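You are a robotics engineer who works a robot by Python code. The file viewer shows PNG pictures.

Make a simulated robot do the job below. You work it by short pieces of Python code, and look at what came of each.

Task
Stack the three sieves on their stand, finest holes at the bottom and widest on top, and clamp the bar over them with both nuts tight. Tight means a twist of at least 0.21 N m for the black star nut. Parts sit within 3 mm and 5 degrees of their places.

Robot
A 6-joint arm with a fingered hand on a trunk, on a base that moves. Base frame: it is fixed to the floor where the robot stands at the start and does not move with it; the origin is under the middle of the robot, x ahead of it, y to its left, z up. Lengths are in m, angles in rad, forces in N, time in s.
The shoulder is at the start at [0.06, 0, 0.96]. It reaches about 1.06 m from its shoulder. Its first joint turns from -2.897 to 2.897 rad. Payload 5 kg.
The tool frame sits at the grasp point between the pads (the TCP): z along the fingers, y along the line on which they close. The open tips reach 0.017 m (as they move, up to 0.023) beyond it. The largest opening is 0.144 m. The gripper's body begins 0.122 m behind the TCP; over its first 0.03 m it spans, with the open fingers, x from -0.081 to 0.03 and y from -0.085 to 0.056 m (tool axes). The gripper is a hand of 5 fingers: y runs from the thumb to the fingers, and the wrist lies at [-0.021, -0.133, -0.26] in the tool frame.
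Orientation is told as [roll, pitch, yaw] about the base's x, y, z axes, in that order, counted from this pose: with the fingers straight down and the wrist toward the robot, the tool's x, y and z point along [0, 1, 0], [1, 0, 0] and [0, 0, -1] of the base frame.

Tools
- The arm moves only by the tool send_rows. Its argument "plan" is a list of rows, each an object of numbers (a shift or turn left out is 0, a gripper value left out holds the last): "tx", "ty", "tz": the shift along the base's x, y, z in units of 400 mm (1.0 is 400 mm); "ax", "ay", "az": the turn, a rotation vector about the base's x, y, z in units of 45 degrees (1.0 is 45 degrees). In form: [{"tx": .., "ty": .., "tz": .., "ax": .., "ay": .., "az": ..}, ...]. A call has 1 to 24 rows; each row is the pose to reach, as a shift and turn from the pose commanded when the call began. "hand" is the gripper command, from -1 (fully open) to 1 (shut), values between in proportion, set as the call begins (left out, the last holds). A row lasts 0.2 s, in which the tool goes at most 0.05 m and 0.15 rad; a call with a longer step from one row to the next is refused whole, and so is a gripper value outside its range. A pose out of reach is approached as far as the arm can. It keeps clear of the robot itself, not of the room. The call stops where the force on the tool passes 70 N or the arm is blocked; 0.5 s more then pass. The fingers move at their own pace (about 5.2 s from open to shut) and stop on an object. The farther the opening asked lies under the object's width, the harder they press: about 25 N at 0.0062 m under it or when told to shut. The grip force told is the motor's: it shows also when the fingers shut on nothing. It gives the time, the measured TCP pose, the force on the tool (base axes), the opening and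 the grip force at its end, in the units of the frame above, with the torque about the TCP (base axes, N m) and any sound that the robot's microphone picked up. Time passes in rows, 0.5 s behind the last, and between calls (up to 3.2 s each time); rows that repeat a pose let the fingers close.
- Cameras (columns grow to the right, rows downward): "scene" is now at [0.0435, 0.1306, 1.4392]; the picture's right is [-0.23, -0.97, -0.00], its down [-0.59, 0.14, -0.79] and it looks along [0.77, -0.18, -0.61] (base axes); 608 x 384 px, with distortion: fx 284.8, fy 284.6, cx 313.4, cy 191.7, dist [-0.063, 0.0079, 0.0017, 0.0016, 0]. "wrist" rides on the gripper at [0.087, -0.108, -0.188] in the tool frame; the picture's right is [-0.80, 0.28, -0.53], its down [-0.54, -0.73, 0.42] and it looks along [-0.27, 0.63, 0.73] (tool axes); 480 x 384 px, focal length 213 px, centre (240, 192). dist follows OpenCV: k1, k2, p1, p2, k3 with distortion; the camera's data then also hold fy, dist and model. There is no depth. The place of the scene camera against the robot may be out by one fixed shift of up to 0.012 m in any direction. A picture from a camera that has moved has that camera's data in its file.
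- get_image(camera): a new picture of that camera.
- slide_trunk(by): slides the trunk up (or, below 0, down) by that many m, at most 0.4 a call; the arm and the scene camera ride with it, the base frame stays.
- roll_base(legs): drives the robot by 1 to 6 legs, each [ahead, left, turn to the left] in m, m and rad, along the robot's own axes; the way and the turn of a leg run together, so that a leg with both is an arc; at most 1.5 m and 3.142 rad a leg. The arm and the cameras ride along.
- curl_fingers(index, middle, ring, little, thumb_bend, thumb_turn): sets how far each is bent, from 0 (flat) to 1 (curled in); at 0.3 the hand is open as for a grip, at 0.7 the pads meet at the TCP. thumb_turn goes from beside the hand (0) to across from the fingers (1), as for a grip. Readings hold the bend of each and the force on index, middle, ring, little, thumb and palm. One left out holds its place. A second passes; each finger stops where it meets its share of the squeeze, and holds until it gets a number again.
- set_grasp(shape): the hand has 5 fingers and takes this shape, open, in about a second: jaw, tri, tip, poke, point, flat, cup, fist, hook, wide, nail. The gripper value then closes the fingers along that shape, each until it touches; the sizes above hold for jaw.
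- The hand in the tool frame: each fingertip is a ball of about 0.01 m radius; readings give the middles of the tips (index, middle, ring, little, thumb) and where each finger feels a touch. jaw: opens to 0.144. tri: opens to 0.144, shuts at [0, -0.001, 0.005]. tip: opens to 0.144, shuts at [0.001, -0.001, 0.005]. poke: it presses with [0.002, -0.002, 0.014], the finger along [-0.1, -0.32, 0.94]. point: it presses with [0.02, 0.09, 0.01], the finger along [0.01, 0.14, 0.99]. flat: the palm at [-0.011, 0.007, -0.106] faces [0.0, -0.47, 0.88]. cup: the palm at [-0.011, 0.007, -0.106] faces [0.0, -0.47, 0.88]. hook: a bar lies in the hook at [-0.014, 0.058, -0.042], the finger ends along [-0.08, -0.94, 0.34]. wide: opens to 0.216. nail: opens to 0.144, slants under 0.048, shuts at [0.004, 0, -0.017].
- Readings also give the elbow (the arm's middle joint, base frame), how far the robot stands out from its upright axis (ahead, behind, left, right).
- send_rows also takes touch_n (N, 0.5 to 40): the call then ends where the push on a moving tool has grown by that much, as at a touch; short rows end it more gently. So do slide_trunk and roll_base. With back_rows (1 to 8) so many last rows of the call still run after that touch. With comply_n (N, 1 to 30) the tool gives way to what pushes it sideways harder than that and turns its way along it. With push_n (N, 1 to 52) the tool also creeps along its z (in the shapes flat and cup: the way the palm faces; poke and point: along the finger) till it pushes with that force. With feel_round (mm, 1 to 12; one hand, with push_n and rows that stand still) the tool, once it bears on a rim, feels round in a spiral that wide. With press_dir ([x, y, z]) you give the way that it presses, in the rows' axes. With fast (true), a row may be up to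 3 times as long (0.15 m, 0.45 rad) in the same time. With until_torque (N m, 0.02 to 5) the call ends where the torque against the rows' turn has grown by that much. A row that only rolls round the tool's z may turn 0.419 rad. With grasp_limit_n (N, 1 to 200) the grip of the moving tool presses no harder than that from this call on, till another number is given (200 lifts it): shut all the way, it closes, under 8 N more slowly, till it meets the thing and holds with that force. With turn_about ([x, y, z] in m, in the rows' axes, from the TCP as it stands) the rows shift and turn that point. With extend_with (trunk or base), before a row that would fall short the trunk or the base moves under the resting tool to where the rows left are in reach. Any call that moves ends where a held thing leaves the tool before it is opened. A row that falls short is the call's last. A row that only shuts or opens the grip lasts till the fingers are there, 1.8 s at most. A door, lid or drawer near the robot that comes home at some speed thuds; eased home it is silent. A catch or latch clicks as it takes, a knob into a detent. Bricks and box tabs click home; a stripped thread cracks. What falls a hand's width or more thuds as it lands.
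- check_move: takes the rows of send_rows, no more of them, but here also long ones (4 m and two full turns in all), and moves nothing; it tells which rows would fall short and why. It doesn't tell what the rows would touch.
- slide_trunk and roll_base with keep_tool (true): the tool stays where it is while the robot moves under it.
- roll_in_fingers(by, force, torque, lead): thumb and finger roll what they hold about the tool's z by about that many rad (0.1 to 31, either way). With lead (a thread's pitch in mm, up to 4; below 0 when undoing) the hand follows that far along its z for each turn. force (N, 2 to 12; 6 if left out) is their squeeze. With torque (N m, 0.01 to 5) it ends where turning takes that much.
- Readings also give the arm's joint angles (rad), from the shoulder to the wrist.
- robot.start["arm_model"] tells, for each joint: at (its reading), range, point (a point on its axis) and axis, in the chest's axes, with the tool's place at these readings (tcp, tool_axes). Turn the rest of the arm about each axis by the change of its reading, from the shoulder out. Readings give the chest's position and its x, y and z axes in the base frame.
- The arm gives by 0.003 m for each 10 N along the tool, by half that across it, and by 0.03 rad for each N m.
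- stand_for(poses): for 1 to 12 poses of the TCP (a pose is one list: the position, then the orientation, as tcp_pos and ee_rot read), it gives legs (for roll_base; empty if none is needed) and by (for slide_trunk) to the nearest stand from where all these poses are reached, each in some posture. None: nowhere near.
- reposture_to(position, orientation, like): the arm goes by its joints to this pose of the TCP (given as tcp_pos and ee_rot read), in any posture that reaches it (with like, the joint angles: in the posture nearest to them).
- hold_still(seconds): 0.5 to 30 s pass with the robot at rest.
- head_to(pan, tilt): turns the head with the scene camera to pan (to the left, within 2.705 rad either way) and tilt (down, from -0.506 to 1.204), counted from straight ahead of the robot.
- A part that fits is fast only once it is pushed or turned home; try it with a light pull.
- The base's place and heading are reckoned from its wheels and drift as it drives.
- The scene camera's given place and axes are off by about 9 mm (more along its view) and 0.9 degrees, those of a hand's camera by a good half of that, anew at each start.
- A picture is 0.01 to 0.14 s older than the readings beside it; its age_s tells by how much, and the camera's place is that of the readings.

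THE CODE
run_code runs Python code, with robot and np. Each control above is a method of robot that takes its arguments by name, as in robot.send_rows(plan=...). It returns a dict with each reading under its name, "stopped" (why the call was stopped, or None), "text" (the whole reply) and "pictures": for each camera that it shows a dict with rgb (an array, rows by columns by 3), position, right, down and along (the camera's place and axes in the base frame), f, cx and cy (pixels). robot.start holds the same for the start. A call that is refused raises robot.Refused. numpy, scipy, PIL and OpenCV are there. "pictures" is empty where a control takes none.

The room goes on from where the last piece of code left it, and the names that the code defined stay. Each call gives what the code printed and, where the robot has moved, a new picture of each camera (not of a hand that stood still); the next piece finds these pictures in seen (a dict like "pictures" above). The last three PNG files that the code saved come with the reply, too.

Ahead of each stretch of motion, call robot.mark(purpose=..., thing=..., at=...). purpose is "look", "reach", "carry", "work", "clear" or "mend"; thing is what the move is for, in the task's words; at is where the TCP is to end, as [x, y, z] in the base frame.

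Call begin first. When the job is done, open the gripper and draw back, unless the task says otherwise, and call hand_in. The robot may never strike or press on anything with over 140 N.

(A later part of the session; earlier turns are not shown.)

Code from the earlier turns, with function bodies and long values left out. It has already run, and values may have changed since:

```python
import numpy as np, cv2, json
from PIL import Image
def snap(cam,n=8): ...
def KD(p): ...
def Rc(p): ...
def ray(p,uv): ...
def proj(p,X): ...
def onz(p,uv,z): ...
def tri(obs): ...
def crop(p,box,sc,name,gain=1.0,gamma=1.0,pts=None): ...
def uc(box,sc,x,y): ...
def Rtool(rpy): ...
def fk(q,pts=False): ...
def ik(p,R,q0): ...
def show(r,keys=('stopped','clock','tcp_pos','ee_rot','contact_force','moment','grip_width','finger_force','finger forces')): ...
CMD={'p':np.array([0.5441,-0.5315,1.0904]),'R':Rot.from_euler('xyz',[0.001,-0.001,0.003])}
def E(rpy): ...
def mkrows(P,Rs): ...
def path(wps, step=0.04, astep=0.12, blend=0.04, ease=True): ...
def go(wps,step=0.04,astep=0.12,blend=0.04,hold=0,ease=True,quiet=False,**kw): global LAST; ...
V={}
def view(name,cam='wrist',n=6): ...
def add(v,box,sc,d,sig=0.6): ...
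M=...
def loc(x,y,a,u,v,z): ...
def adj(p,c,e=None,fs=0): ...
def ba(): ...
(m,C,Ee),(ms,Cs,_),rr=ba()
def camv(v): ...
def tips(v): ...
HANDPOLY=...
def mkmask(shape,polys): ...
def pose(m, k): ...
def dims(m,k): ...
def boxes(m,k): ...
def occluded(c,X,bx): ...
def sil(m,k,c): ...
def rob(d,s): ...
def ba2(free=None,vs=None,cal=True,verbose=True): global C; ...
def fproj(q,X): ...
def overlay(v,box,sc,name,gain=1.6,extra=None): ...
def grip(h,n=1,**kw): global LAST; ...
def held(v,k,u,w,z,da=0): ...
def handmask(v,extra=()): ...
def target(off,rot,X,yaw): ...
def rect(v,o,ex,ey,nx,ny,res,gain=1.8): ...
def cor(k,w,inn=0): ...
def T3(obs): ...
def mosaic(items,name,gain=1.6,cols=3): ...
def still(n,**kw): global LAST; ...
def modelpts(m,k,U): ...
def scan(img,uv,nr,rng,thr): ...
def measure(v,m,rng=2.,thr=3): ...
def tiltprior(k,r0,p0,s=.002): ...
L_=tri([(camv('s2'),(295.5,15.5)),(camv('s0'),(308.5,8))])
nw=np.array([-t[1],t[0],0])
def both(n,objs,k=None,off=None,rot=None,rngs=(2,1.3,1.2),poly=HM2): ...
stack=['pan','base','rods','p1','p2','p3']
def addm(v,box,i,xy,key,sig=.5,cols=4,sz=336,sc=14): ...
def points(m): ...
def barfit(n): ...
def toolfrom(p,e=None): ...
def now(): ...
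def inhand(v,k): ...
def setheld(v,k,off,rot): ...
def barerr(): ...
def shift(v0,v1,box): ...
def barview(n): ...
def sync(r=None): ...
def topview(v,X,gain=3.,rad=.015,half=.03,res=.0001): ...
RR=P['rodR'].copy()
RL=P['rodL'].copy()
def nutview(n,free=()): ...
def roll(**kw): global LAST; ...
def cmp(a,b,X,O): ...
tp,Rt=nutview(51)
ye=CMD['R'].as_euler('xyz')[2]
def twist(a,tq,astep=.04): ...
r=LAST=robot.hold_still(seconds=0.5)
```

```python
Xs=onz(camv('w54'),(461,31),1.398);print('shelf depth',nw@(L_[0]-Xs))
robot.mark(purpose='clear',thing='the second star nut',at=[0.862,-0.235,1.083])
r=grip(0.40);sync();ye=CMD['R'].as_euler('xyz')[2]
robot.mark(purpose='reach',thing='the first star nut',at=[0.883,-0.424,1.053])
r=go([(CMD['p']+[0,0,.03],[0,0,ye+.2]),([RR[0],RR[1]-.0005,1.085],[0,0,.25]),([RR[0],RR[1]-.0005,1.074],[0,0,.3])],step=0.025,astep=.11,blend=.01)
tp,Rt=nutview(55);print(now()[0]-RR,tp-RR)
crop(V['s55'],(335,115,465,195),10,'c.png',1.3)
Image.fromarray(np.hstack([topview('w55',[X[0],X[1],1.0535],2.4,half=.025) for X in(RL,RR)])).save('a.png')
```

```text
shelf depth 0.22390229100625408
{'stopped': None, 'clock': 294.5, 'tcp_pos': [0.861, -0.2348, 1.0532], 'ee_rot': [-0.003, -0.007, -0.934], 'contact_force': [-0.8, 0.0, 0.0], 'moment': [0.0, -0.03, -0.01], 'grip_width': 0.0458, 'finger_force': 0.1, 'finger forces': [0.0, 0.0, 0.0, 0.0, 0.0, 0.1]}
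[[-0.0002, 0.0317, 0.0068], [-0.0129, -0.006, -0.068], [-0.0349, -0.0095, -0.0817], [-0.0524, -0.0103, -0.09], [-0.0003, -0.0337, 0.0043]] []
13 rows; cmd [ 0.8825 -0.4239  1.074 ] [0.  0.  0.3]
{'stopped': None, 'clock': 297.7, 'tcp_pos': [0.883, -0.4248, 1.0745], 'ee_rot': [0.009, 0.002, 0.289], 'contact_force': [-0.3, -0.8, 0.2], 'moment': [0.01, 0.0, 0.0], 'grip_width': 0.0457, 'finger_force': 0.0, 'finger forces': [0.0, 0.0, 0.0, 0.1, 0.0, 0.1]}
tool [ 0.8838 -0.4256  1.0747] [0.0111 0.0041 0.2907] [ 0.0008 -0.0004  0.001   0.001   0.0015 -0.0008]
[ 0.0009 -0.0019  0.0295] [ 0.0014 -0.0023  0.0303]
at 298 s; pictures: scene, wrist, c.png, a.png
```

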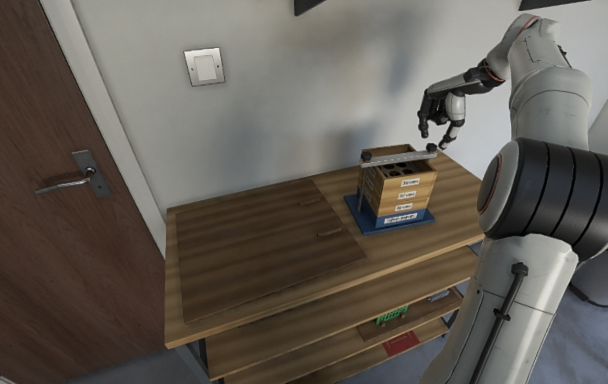

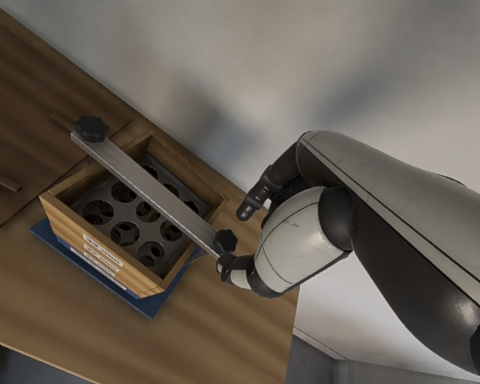

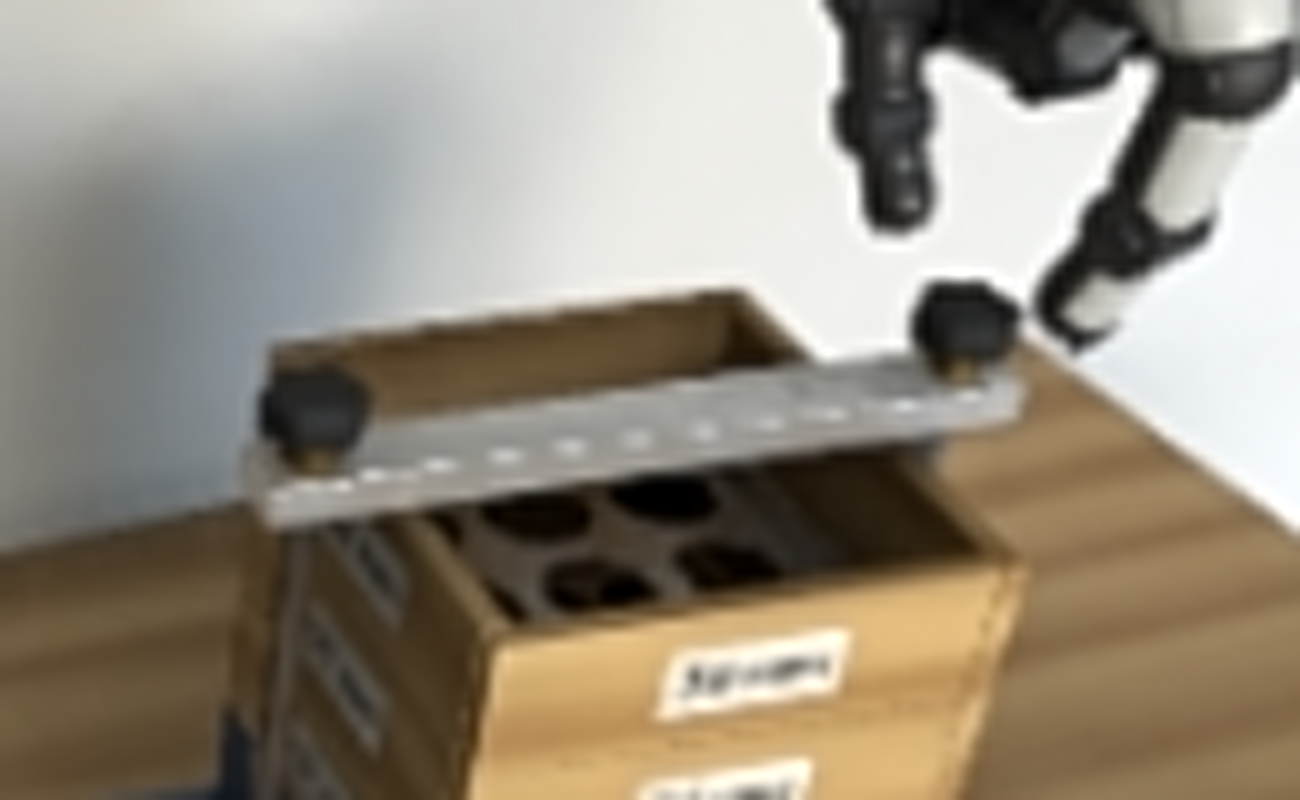

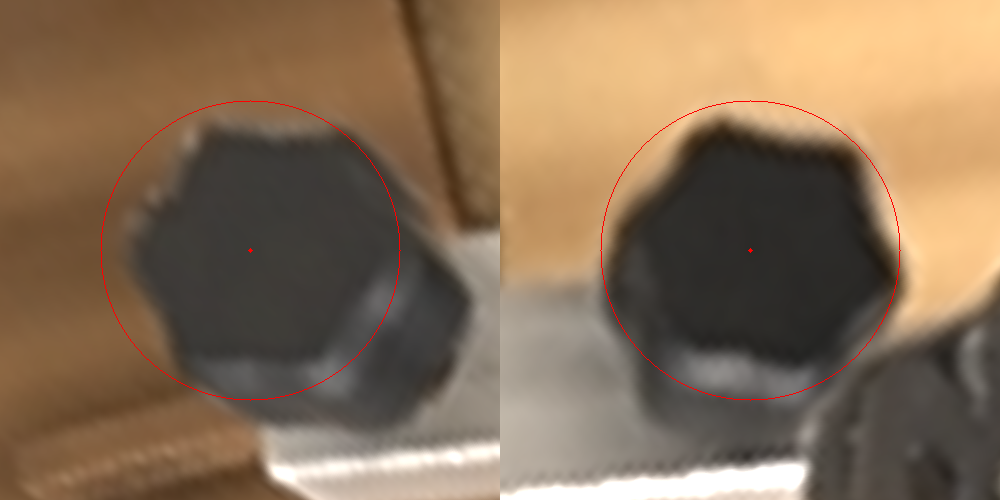

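```python
c0=CMD['p'].copy()
r=go([([c0[0]-.0007,c0[1]+.0012,1.068],[-.004,0,.3]),([c0[0]-.0007,c0[1]+.0012,1.0535],[-.004,0,.3])],step=0.01,blend=.002,touch_n=4);print(now()[0]-RR)
if not r['stopped']:
    robot.mark(purpose='work',thing='the first star nut',at=[0.883,-0.424,1.053])
    r=roll(by=6.0,lead=1.25,torque=0.12)
tp,Rt=nutview(56);print(now()[0]-RR,tp-RR)
crop(V['s56'],(335,115,465,195),10,'c.png',1.3)
Image.fromarray(np.hstack([topview('w56',[X[0],X[1],1.0535],2.4,half=.025) for X in(RL,RR)])).save('a.png')
```

```text
4 rows; cmd [ 0.8818 -0.4227  1.0535] [-0.004  0.     0.3  ]
{'stopped': None, 'clock': 299.1, 'tcp_pos': [0.8829, -0.4238, 1.0546], 'ee_rot': [0.002, 0.009, 0.29], 'contact_force': [-0.6, 0.7, 0.0], 'moment': [-0.01, -0.01, 0.0], 'grip_width': 0.0457, 'finger_force': 0.1, 'finger forces': [0.1, 0.1, 0.0, 0.0, 0.0, 0.0]}
[ 0.0007 -0.0004  0.01  ]
{'stopped': 'the twist at the wrist rose to the torque asked for', 'clock': 326.5, 'tcp_pos': [0.8822, -0.4228, 1.0508], 'ee_rot': [0.011, 0.007, 0.262], 'contact_force': [-0.3, -0.5, -1.0], 'moment': [0.0, -0.03, -0.01], 'grip_width': 0.0312, 'finger_force': 0.0, 'finger forces': [0.1, 0.0, 0.0, 0.0, 0.0, 0.0]}
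['fingers rolled: 3.805', 'strokes: 6', 'stopped: the twist at the wrist rose to the torque asked for'] []
tool [ 0.8821 -0.4242  1.0523] [0.0106 0.0057 0.2629] [ 0.0006 -0.0001  0.0012  0.0008  0.0025 -0.0009]
[-0.0004 -0.0007  0.0071] [-0.0004 -0.0008  0.0079]
at 327 s; pictures: scene, wrist, c.png, a.png
```

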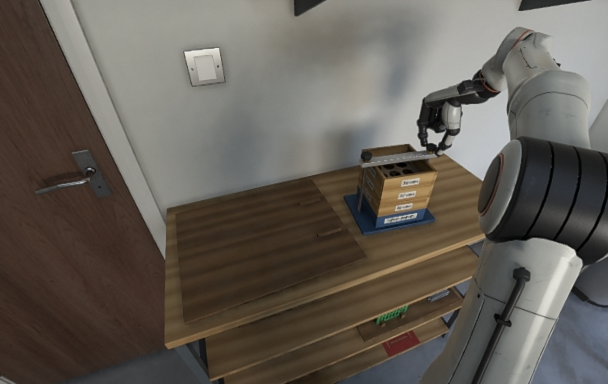

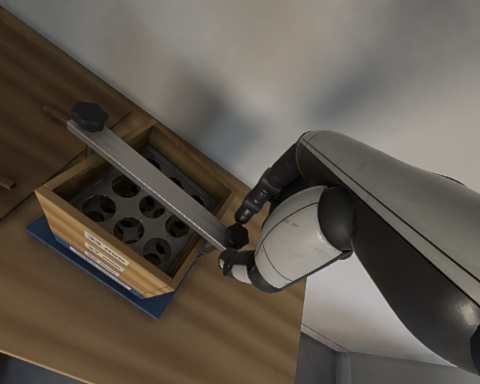

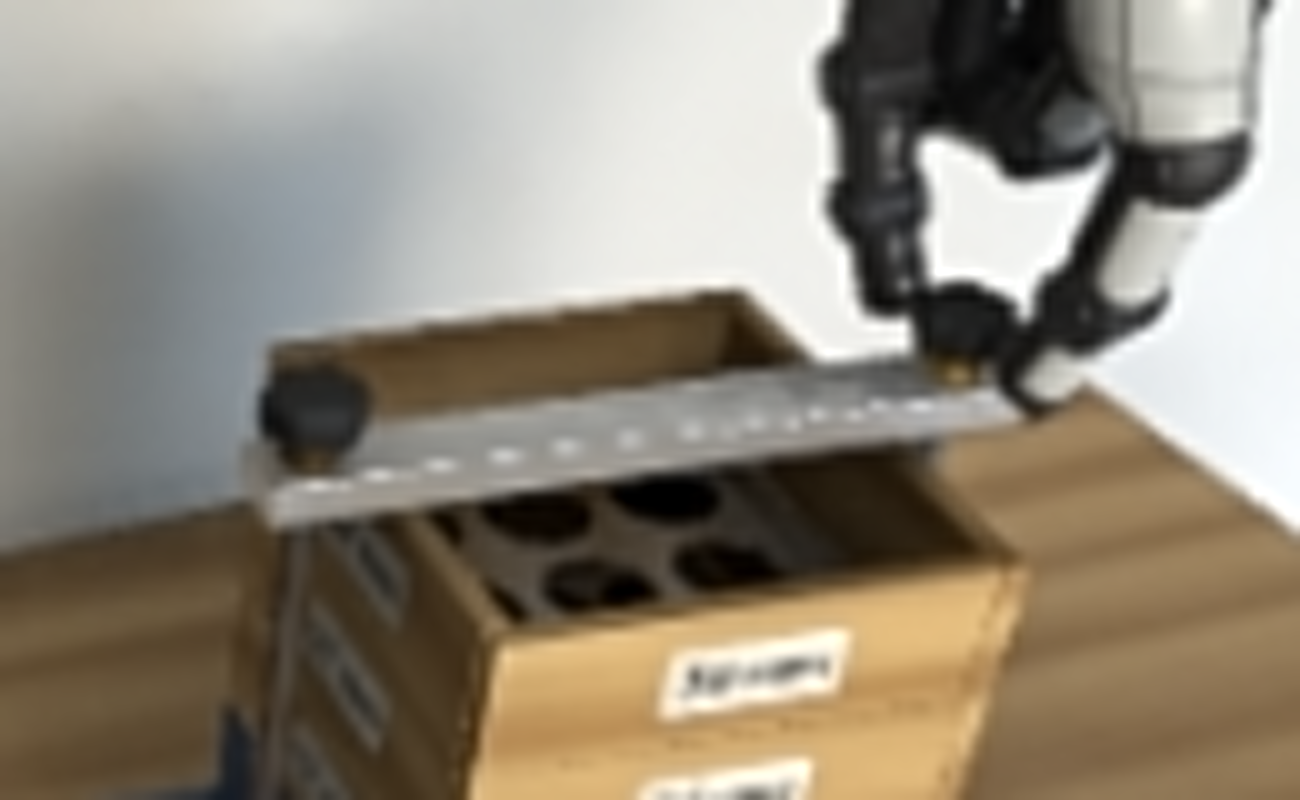

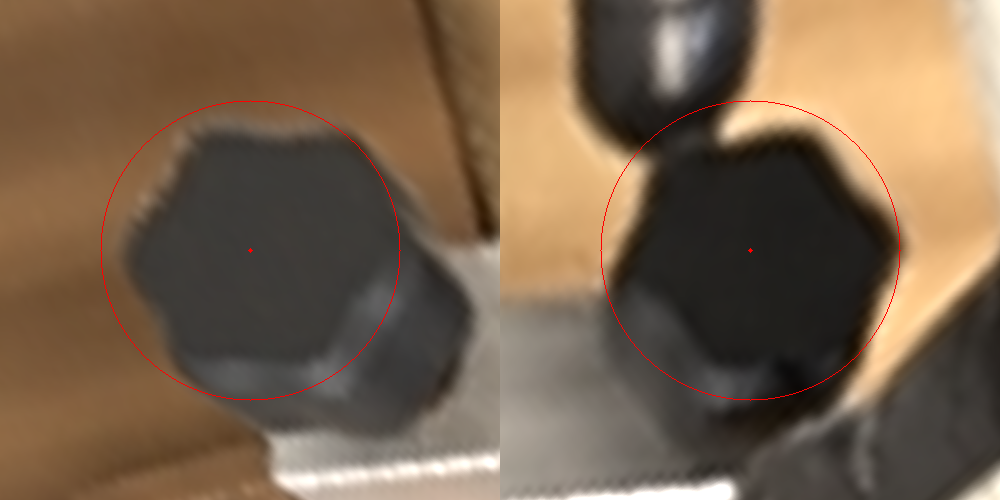

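```python
sync();ye=CMD['R'].as_euler('xyz')[2]
r=go([([RR[0]+.0001,RR[1]-.0006,1.0530],[.004,.003,ye])],step=0.002,ease=False,hold=4,hand=1,grasp_limit_n=25)
print(now()[0]-RR,[l for l in r['text'].split('\n') if any(w in l for w in('touch','sound','mean'))])
view('w57')
if r['finger forces'][0]>10:
    r=twist(.8,.29)
    r=LAST=robot.hold_still(seconds=0.5);show(r)
view('w58')
Image.fromarray(np.hstack([topview(v,[RR[0],RR[1],1.0535],2.4,half=.025) for v in('w56','w57','w58')])).save('a.png')
```

```text
5 rows; cmd [ 0.8826 -0.424   1.053 ] [0.004  0.003  0.2638]
{'stopped': None, 'clock': 328.1, 'tcp_pos': [0.8826, -0.4225, 1.0513], 'ee_rot': [0.004, 0.008, 0.266], 'contact_force': [0.0, 1.0, 0.2], 'moment': [-0.01, -0.02, 0.08], 'grip_width': 0.0211, 'finger_force': 25.3, 'finger forces': [24.4, 0.0, 0.0, 0.1, 24.7, 0.0]}
[-0.0008  0.0018  0.0082] ['mean force: [-0.16, 0.14, 0.11]', 'touch: [[-0.0015, 0.0127, 0.0065], -, -, -, [0.0006, -0.0165, 0.0031]]']
20 rows; cmd [ 0.8829 -0.4239  1.053 ] [ 0.0035 -0.0033 -0.2812]
{'stopped': 'stopped in row 15: the torque grew by the amount asked; the commanded pose is now the measured one', 'clock': 332.2, 'tcp_pos': [0.8816, -0.424, 1.0532], 'ee_rot': [0.002, -0.001, -0.279], 'contact_force': [-2.2, -2.3, 0.3], 'moment': [0.02, -0.04, 0.38], 'grip_width': 0.0191, 'finger_force': 25.0, 'finger forces': [25.6, 0.0, 0.0, 0.0, 27.2, 0.0]}
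turned 0.5466676921290421 [0.0007, 0.0193, 0.0057] [-0.0028, -0.024, 0.0043] ['touch: [[0.0003, 0.0128, 0.0059], -, -, -, [-0.0021, -0.0162, 0.0041]]']
{'stopped': None, 'clock': 332.7, 'tcp_pos': [0.8815, -0.4245, 1.0531], 'ee_rot': [0.002, -0.002, -0.282], 'contact_force': [-2.8, -4.7, 0.0], 'moment': [-0.03, -0.06, 0.33], 'grip_width': 0.0193, 'finger_force': 25.1, 'finger forces': [25.6, 0.0, 0.0, 0.0, 27.2, 0.0]}
at 333 s; pictures: scene, wrist, a.png
```

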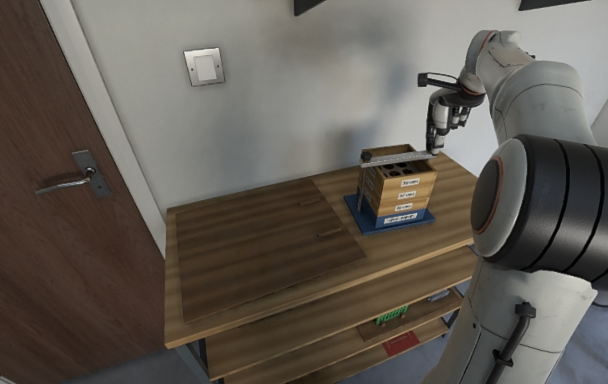

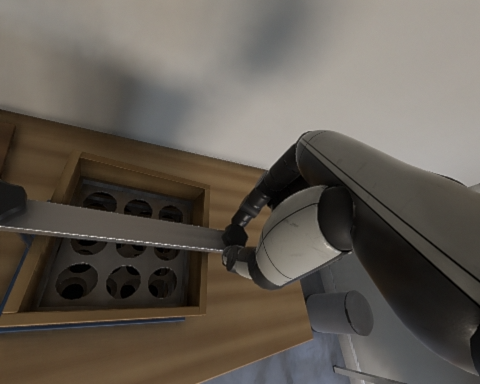

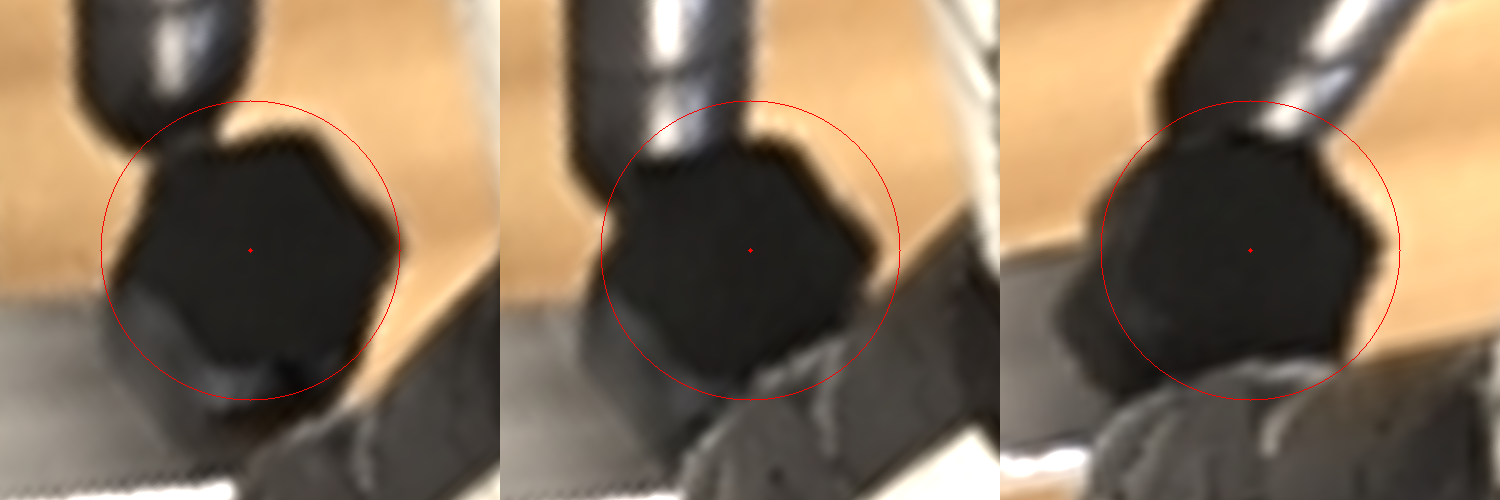

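```python
print([k for k in r if k not in robot.start])
robot.mark(purpose='clear',thing='the clamped sieves',at=[0.67,-0.42,1.10])
r=grip(0.35);sync();ye=CMD['R'].as_euler('xyz')[2]
r=go([(CMD['p']+[0,0,.048],[0,0,ye+.05]),([0.67,-0.42,1.10],[0,0,0])],step=0.033,blend=.018,hand=-1)
w,s_='w59','s59';view(w,n=10);view(s_,'scene',n=10);V[w]['mask']=mkmask((384,480),[HANDPOLY]);handmask(s_)
for v in(w,s_): V[v]['objs']=stack+['barP']
M.update(rp3=0.,pp3=0.,pbarP=0.)
for rng in(2,1.2):
    for v in(w,s_): measure(v,M,rng)
    ba2(free=['sx','sy','sa','xp1','yp1','xp2','yp2','xp3','yp3','zp3','ap3','rp3','pp3','xbarP','ybarP','zbarP','abarP','pbarP'],vs=[w,s_],cal=False,verbose=rng<1.3)
crop(V[w],(90,50,290,230),6,'b.png',1.4);crop(V[s_],(330,120,460,245),9,'c.png',1.3)
```

```text
['mean force', 'touch']
{'stopped': None, 'clock': 334.9, 'tcp_pos': [0.8817, -0.424, 1.0531], 'ee_rot': [0.002, 0.0, -0.282], 'contact_force': [0.5, -0.7, -0.3], 'moment': [0.03, -0.02, 0.01], 'grip_width': 0.0449, 'finger_force': 0.1, 'finger forces': [0.0, 0.0, 0.1, 0.0, 0.1, 0.0]}
[[0.0005, 0.0341, 0.0058], [-0.013, -0.0052, -0.0676], [-0.0353, -0.0087, -0.0805], [-0.0511, -0.0106, -0.0904], [-0.0001, -0.0351, 0.0041]] []
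10 rows; cmd [ 0.67 -0.42  1.1 ] [0. 0. 0.]
{'stopped': None, 'clock': 337.4, 'tcp_pos': [0.669, -0.4206, 1.1013], 'ee_rot': [-0.005, -0.003, -0.005], 'contact_force': [-0.8, -0.1, -0.1], 'moment': [0.02, -0.01, -0.02], 'grip_width': 0.1421, 'finger_force': 0.0, 'finger forces': [0.0, 0.0, 0.0, 0.1, 0.1, 0.0]}
sx=0.8770(1.0) sy=-0.3286(0.9) sa=0.1054(3.9) xp1=0.8711(0.9) yp1=-0.3294(0.9) xp2=0.8724(1.2) yp2=-0.3302(0.9) xp3=0.8730(0.9) yp3=-0.3299(0.8) zp3=1.0198(0.6) ap3=0.1099(3.4) rp3=0.0051(4.2) pp3=0.0039(3.2) xbarP=0.8732(1.7) ybarP=-0.3302(1.2) zbarP=1.0309(1.3) abarP=1.6792(18.4) pbarP=0.0003(13.6)
cost 53.27901620025478
at 337 s; pictures: scene, wrist, b.png, c.png
```

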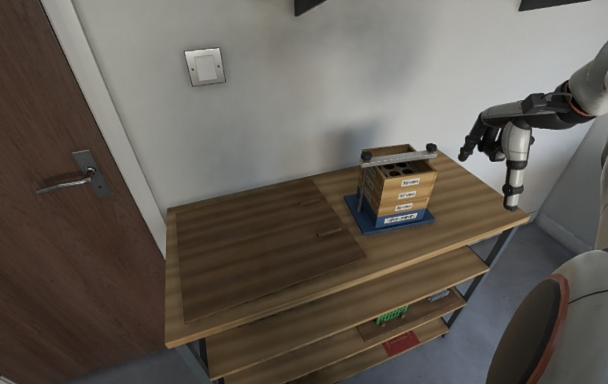

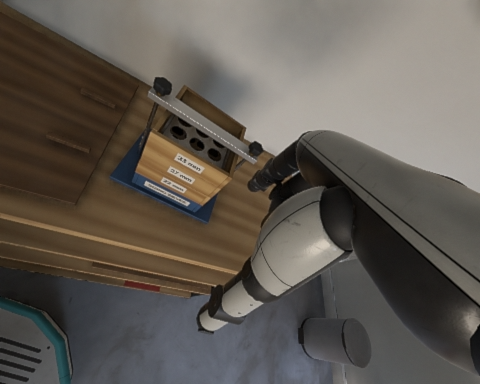

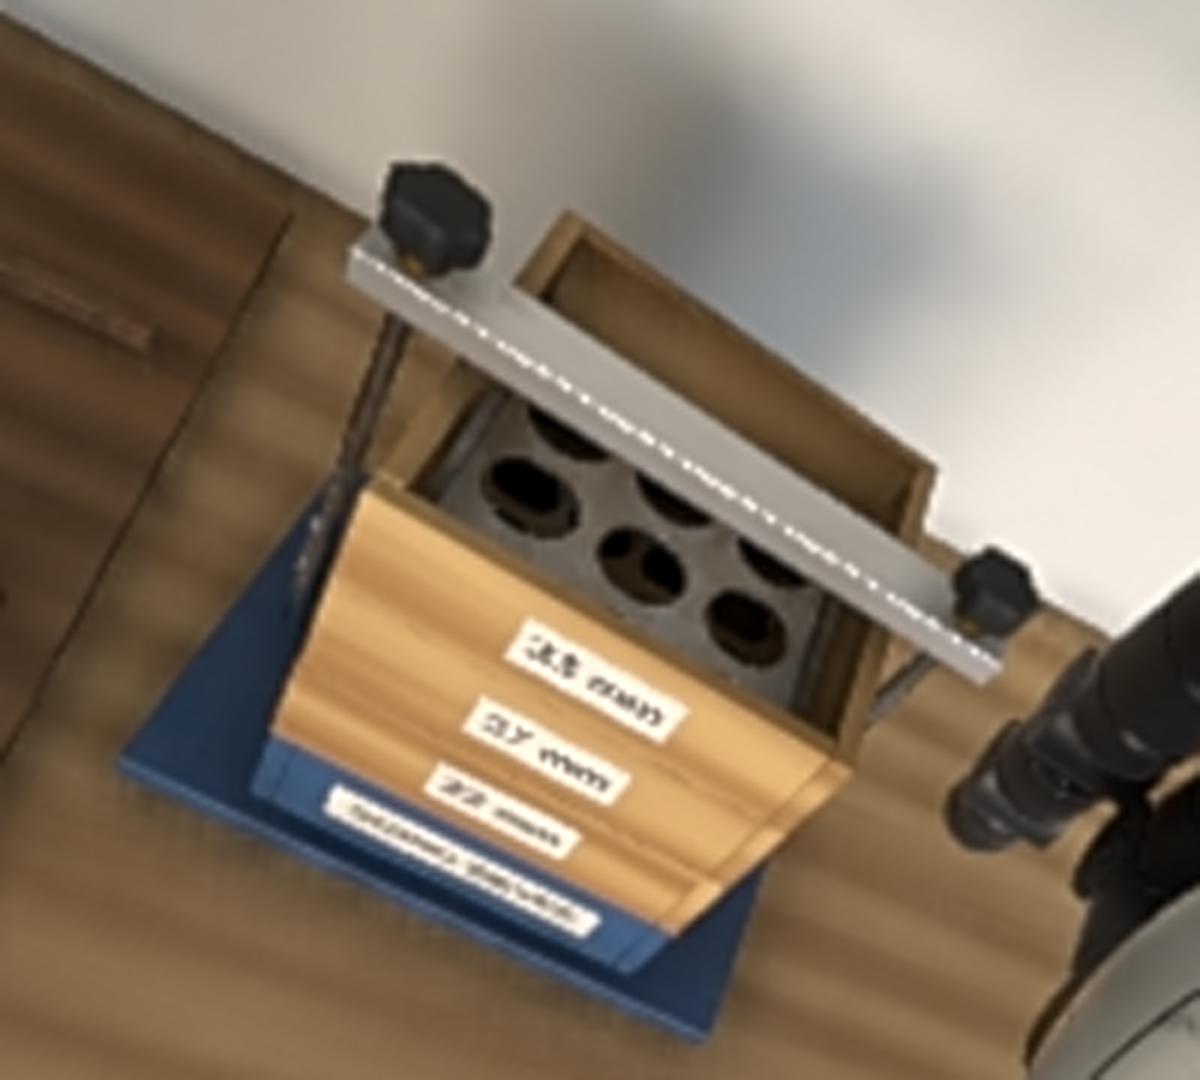

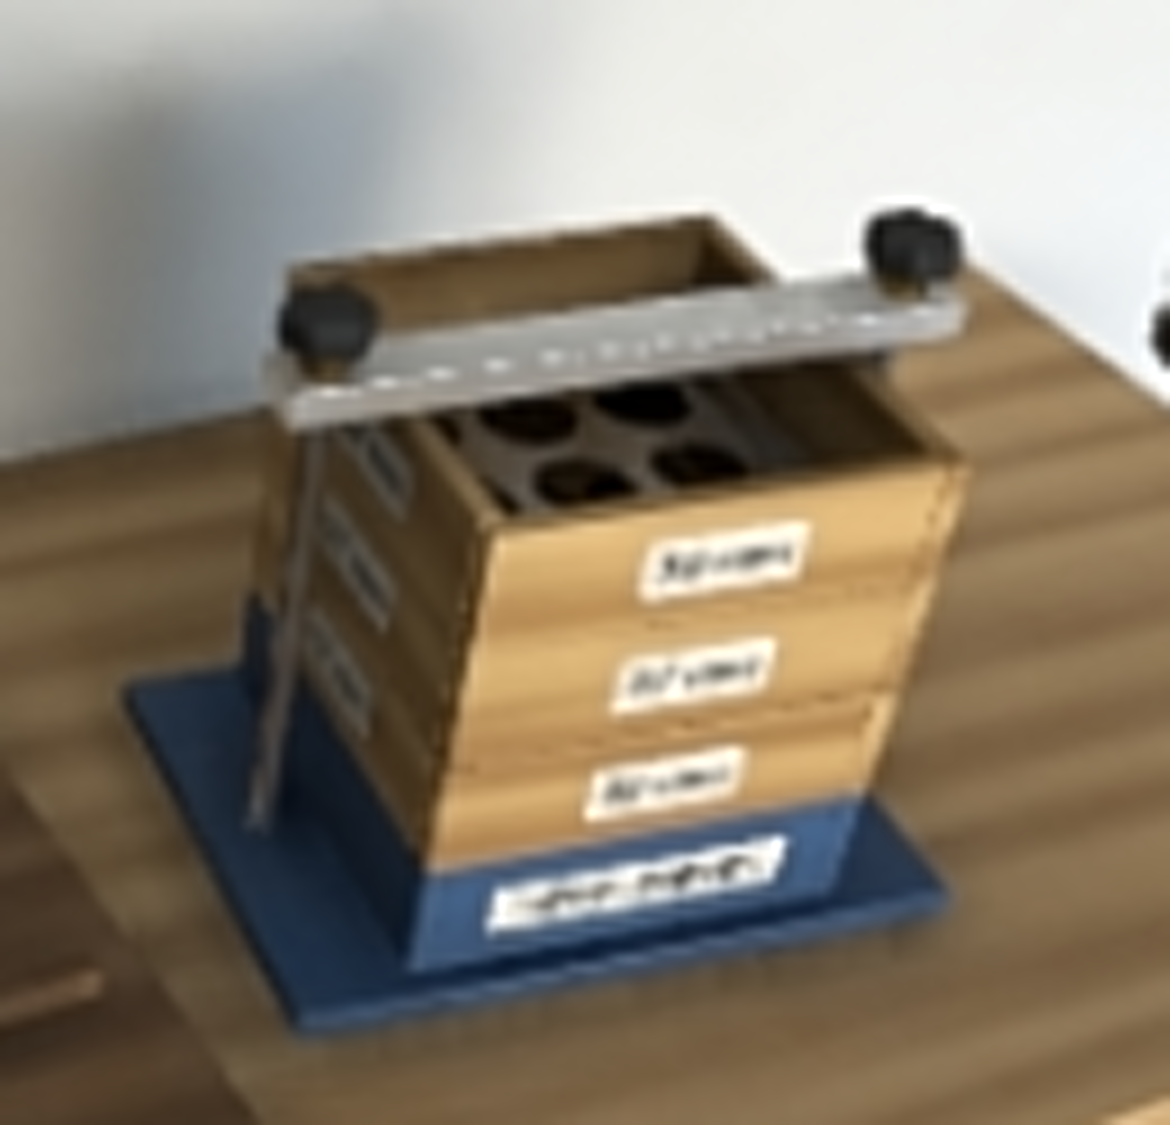

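```python
M.update(sx=.8725,sy=-.3289,sa=.1058);P=points(M)
print('base corner shift',shift('s28','s59',(356,226,372,240)),shift('s28','s59',(426,213,440,226)),'mat corner',shift('s28','s59',(356,248,374,264)))
Ee.pop('w59');q=camv('w59')
for nm,xy,z,ref in(('pan foot L',(250,792),M['bz'],'pFL'),('pan top L',(270,736),M['pz'],'pFL'),('sieve1 foot L',(271,731),M['pz'],'pFL'),('top L',(367,488),1.0205,'pFL'),('pan foot R',(630,977),M['bz'],'pFR'),('sieve1 foot R',(675,938),M['pz'],'pFR'),('top R',(852,771),1.0205,'pFR')):
    print(nm,(onz(q,uc((90,50),6,*xy),z)-P[ref])[:2])
crop(V['w59'],(90,50,290,230),6,'b.png',1.4,pts=fproj(q,np.array([np.r_[P[c][:2],z] for c in('pFL','pFR') for z in(M['bz'],M['pz'],M['pz']+.042,M['pz']+.084,M['pz']+.126)]+[np.r_[P[c][:2],M['pz']+.126] for c in('pBL','pBR')])))
```

```text
base corner shift [-0.2513 -0.1381] [-0.1645 -0.0522] mat corner [-0.1072  0.0169]
pan foot L [-0.     -0.0006]
pan top L [-0.0021 -0.0011]
sieve1 foot L [-0.0003 -0.0003]
top L [ 0.0015 -0.0016]
pan foot R [-0.0008 -0.001 ]
sieve1 foot R [-0.002  -0.0011]
top R [ 0.0009 -0.0006]
at 337 s; pictures: b.png
```

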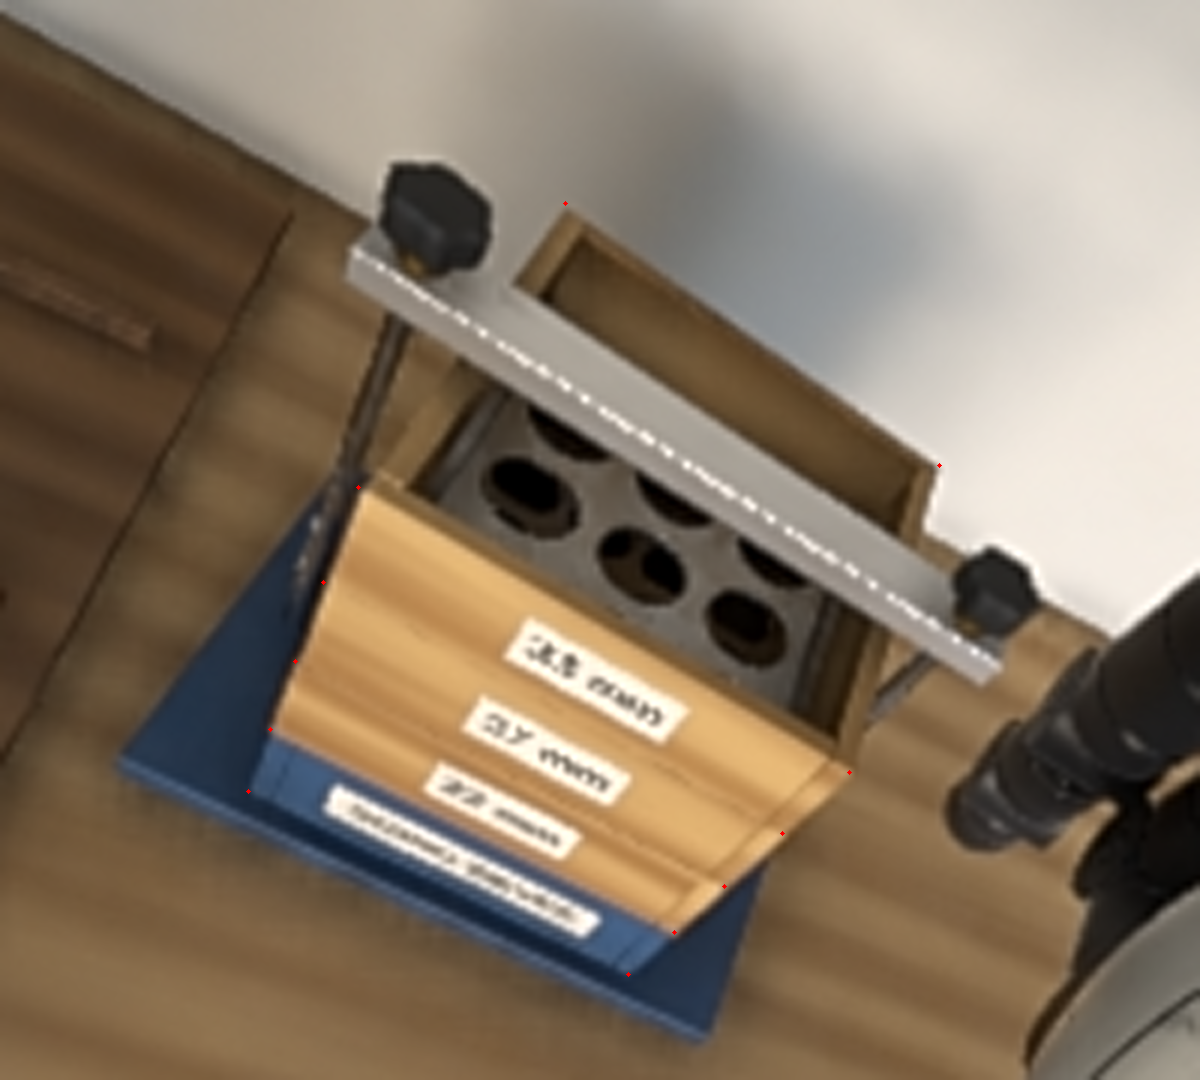

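Request:
hand_in()

```text
Handed in.
```

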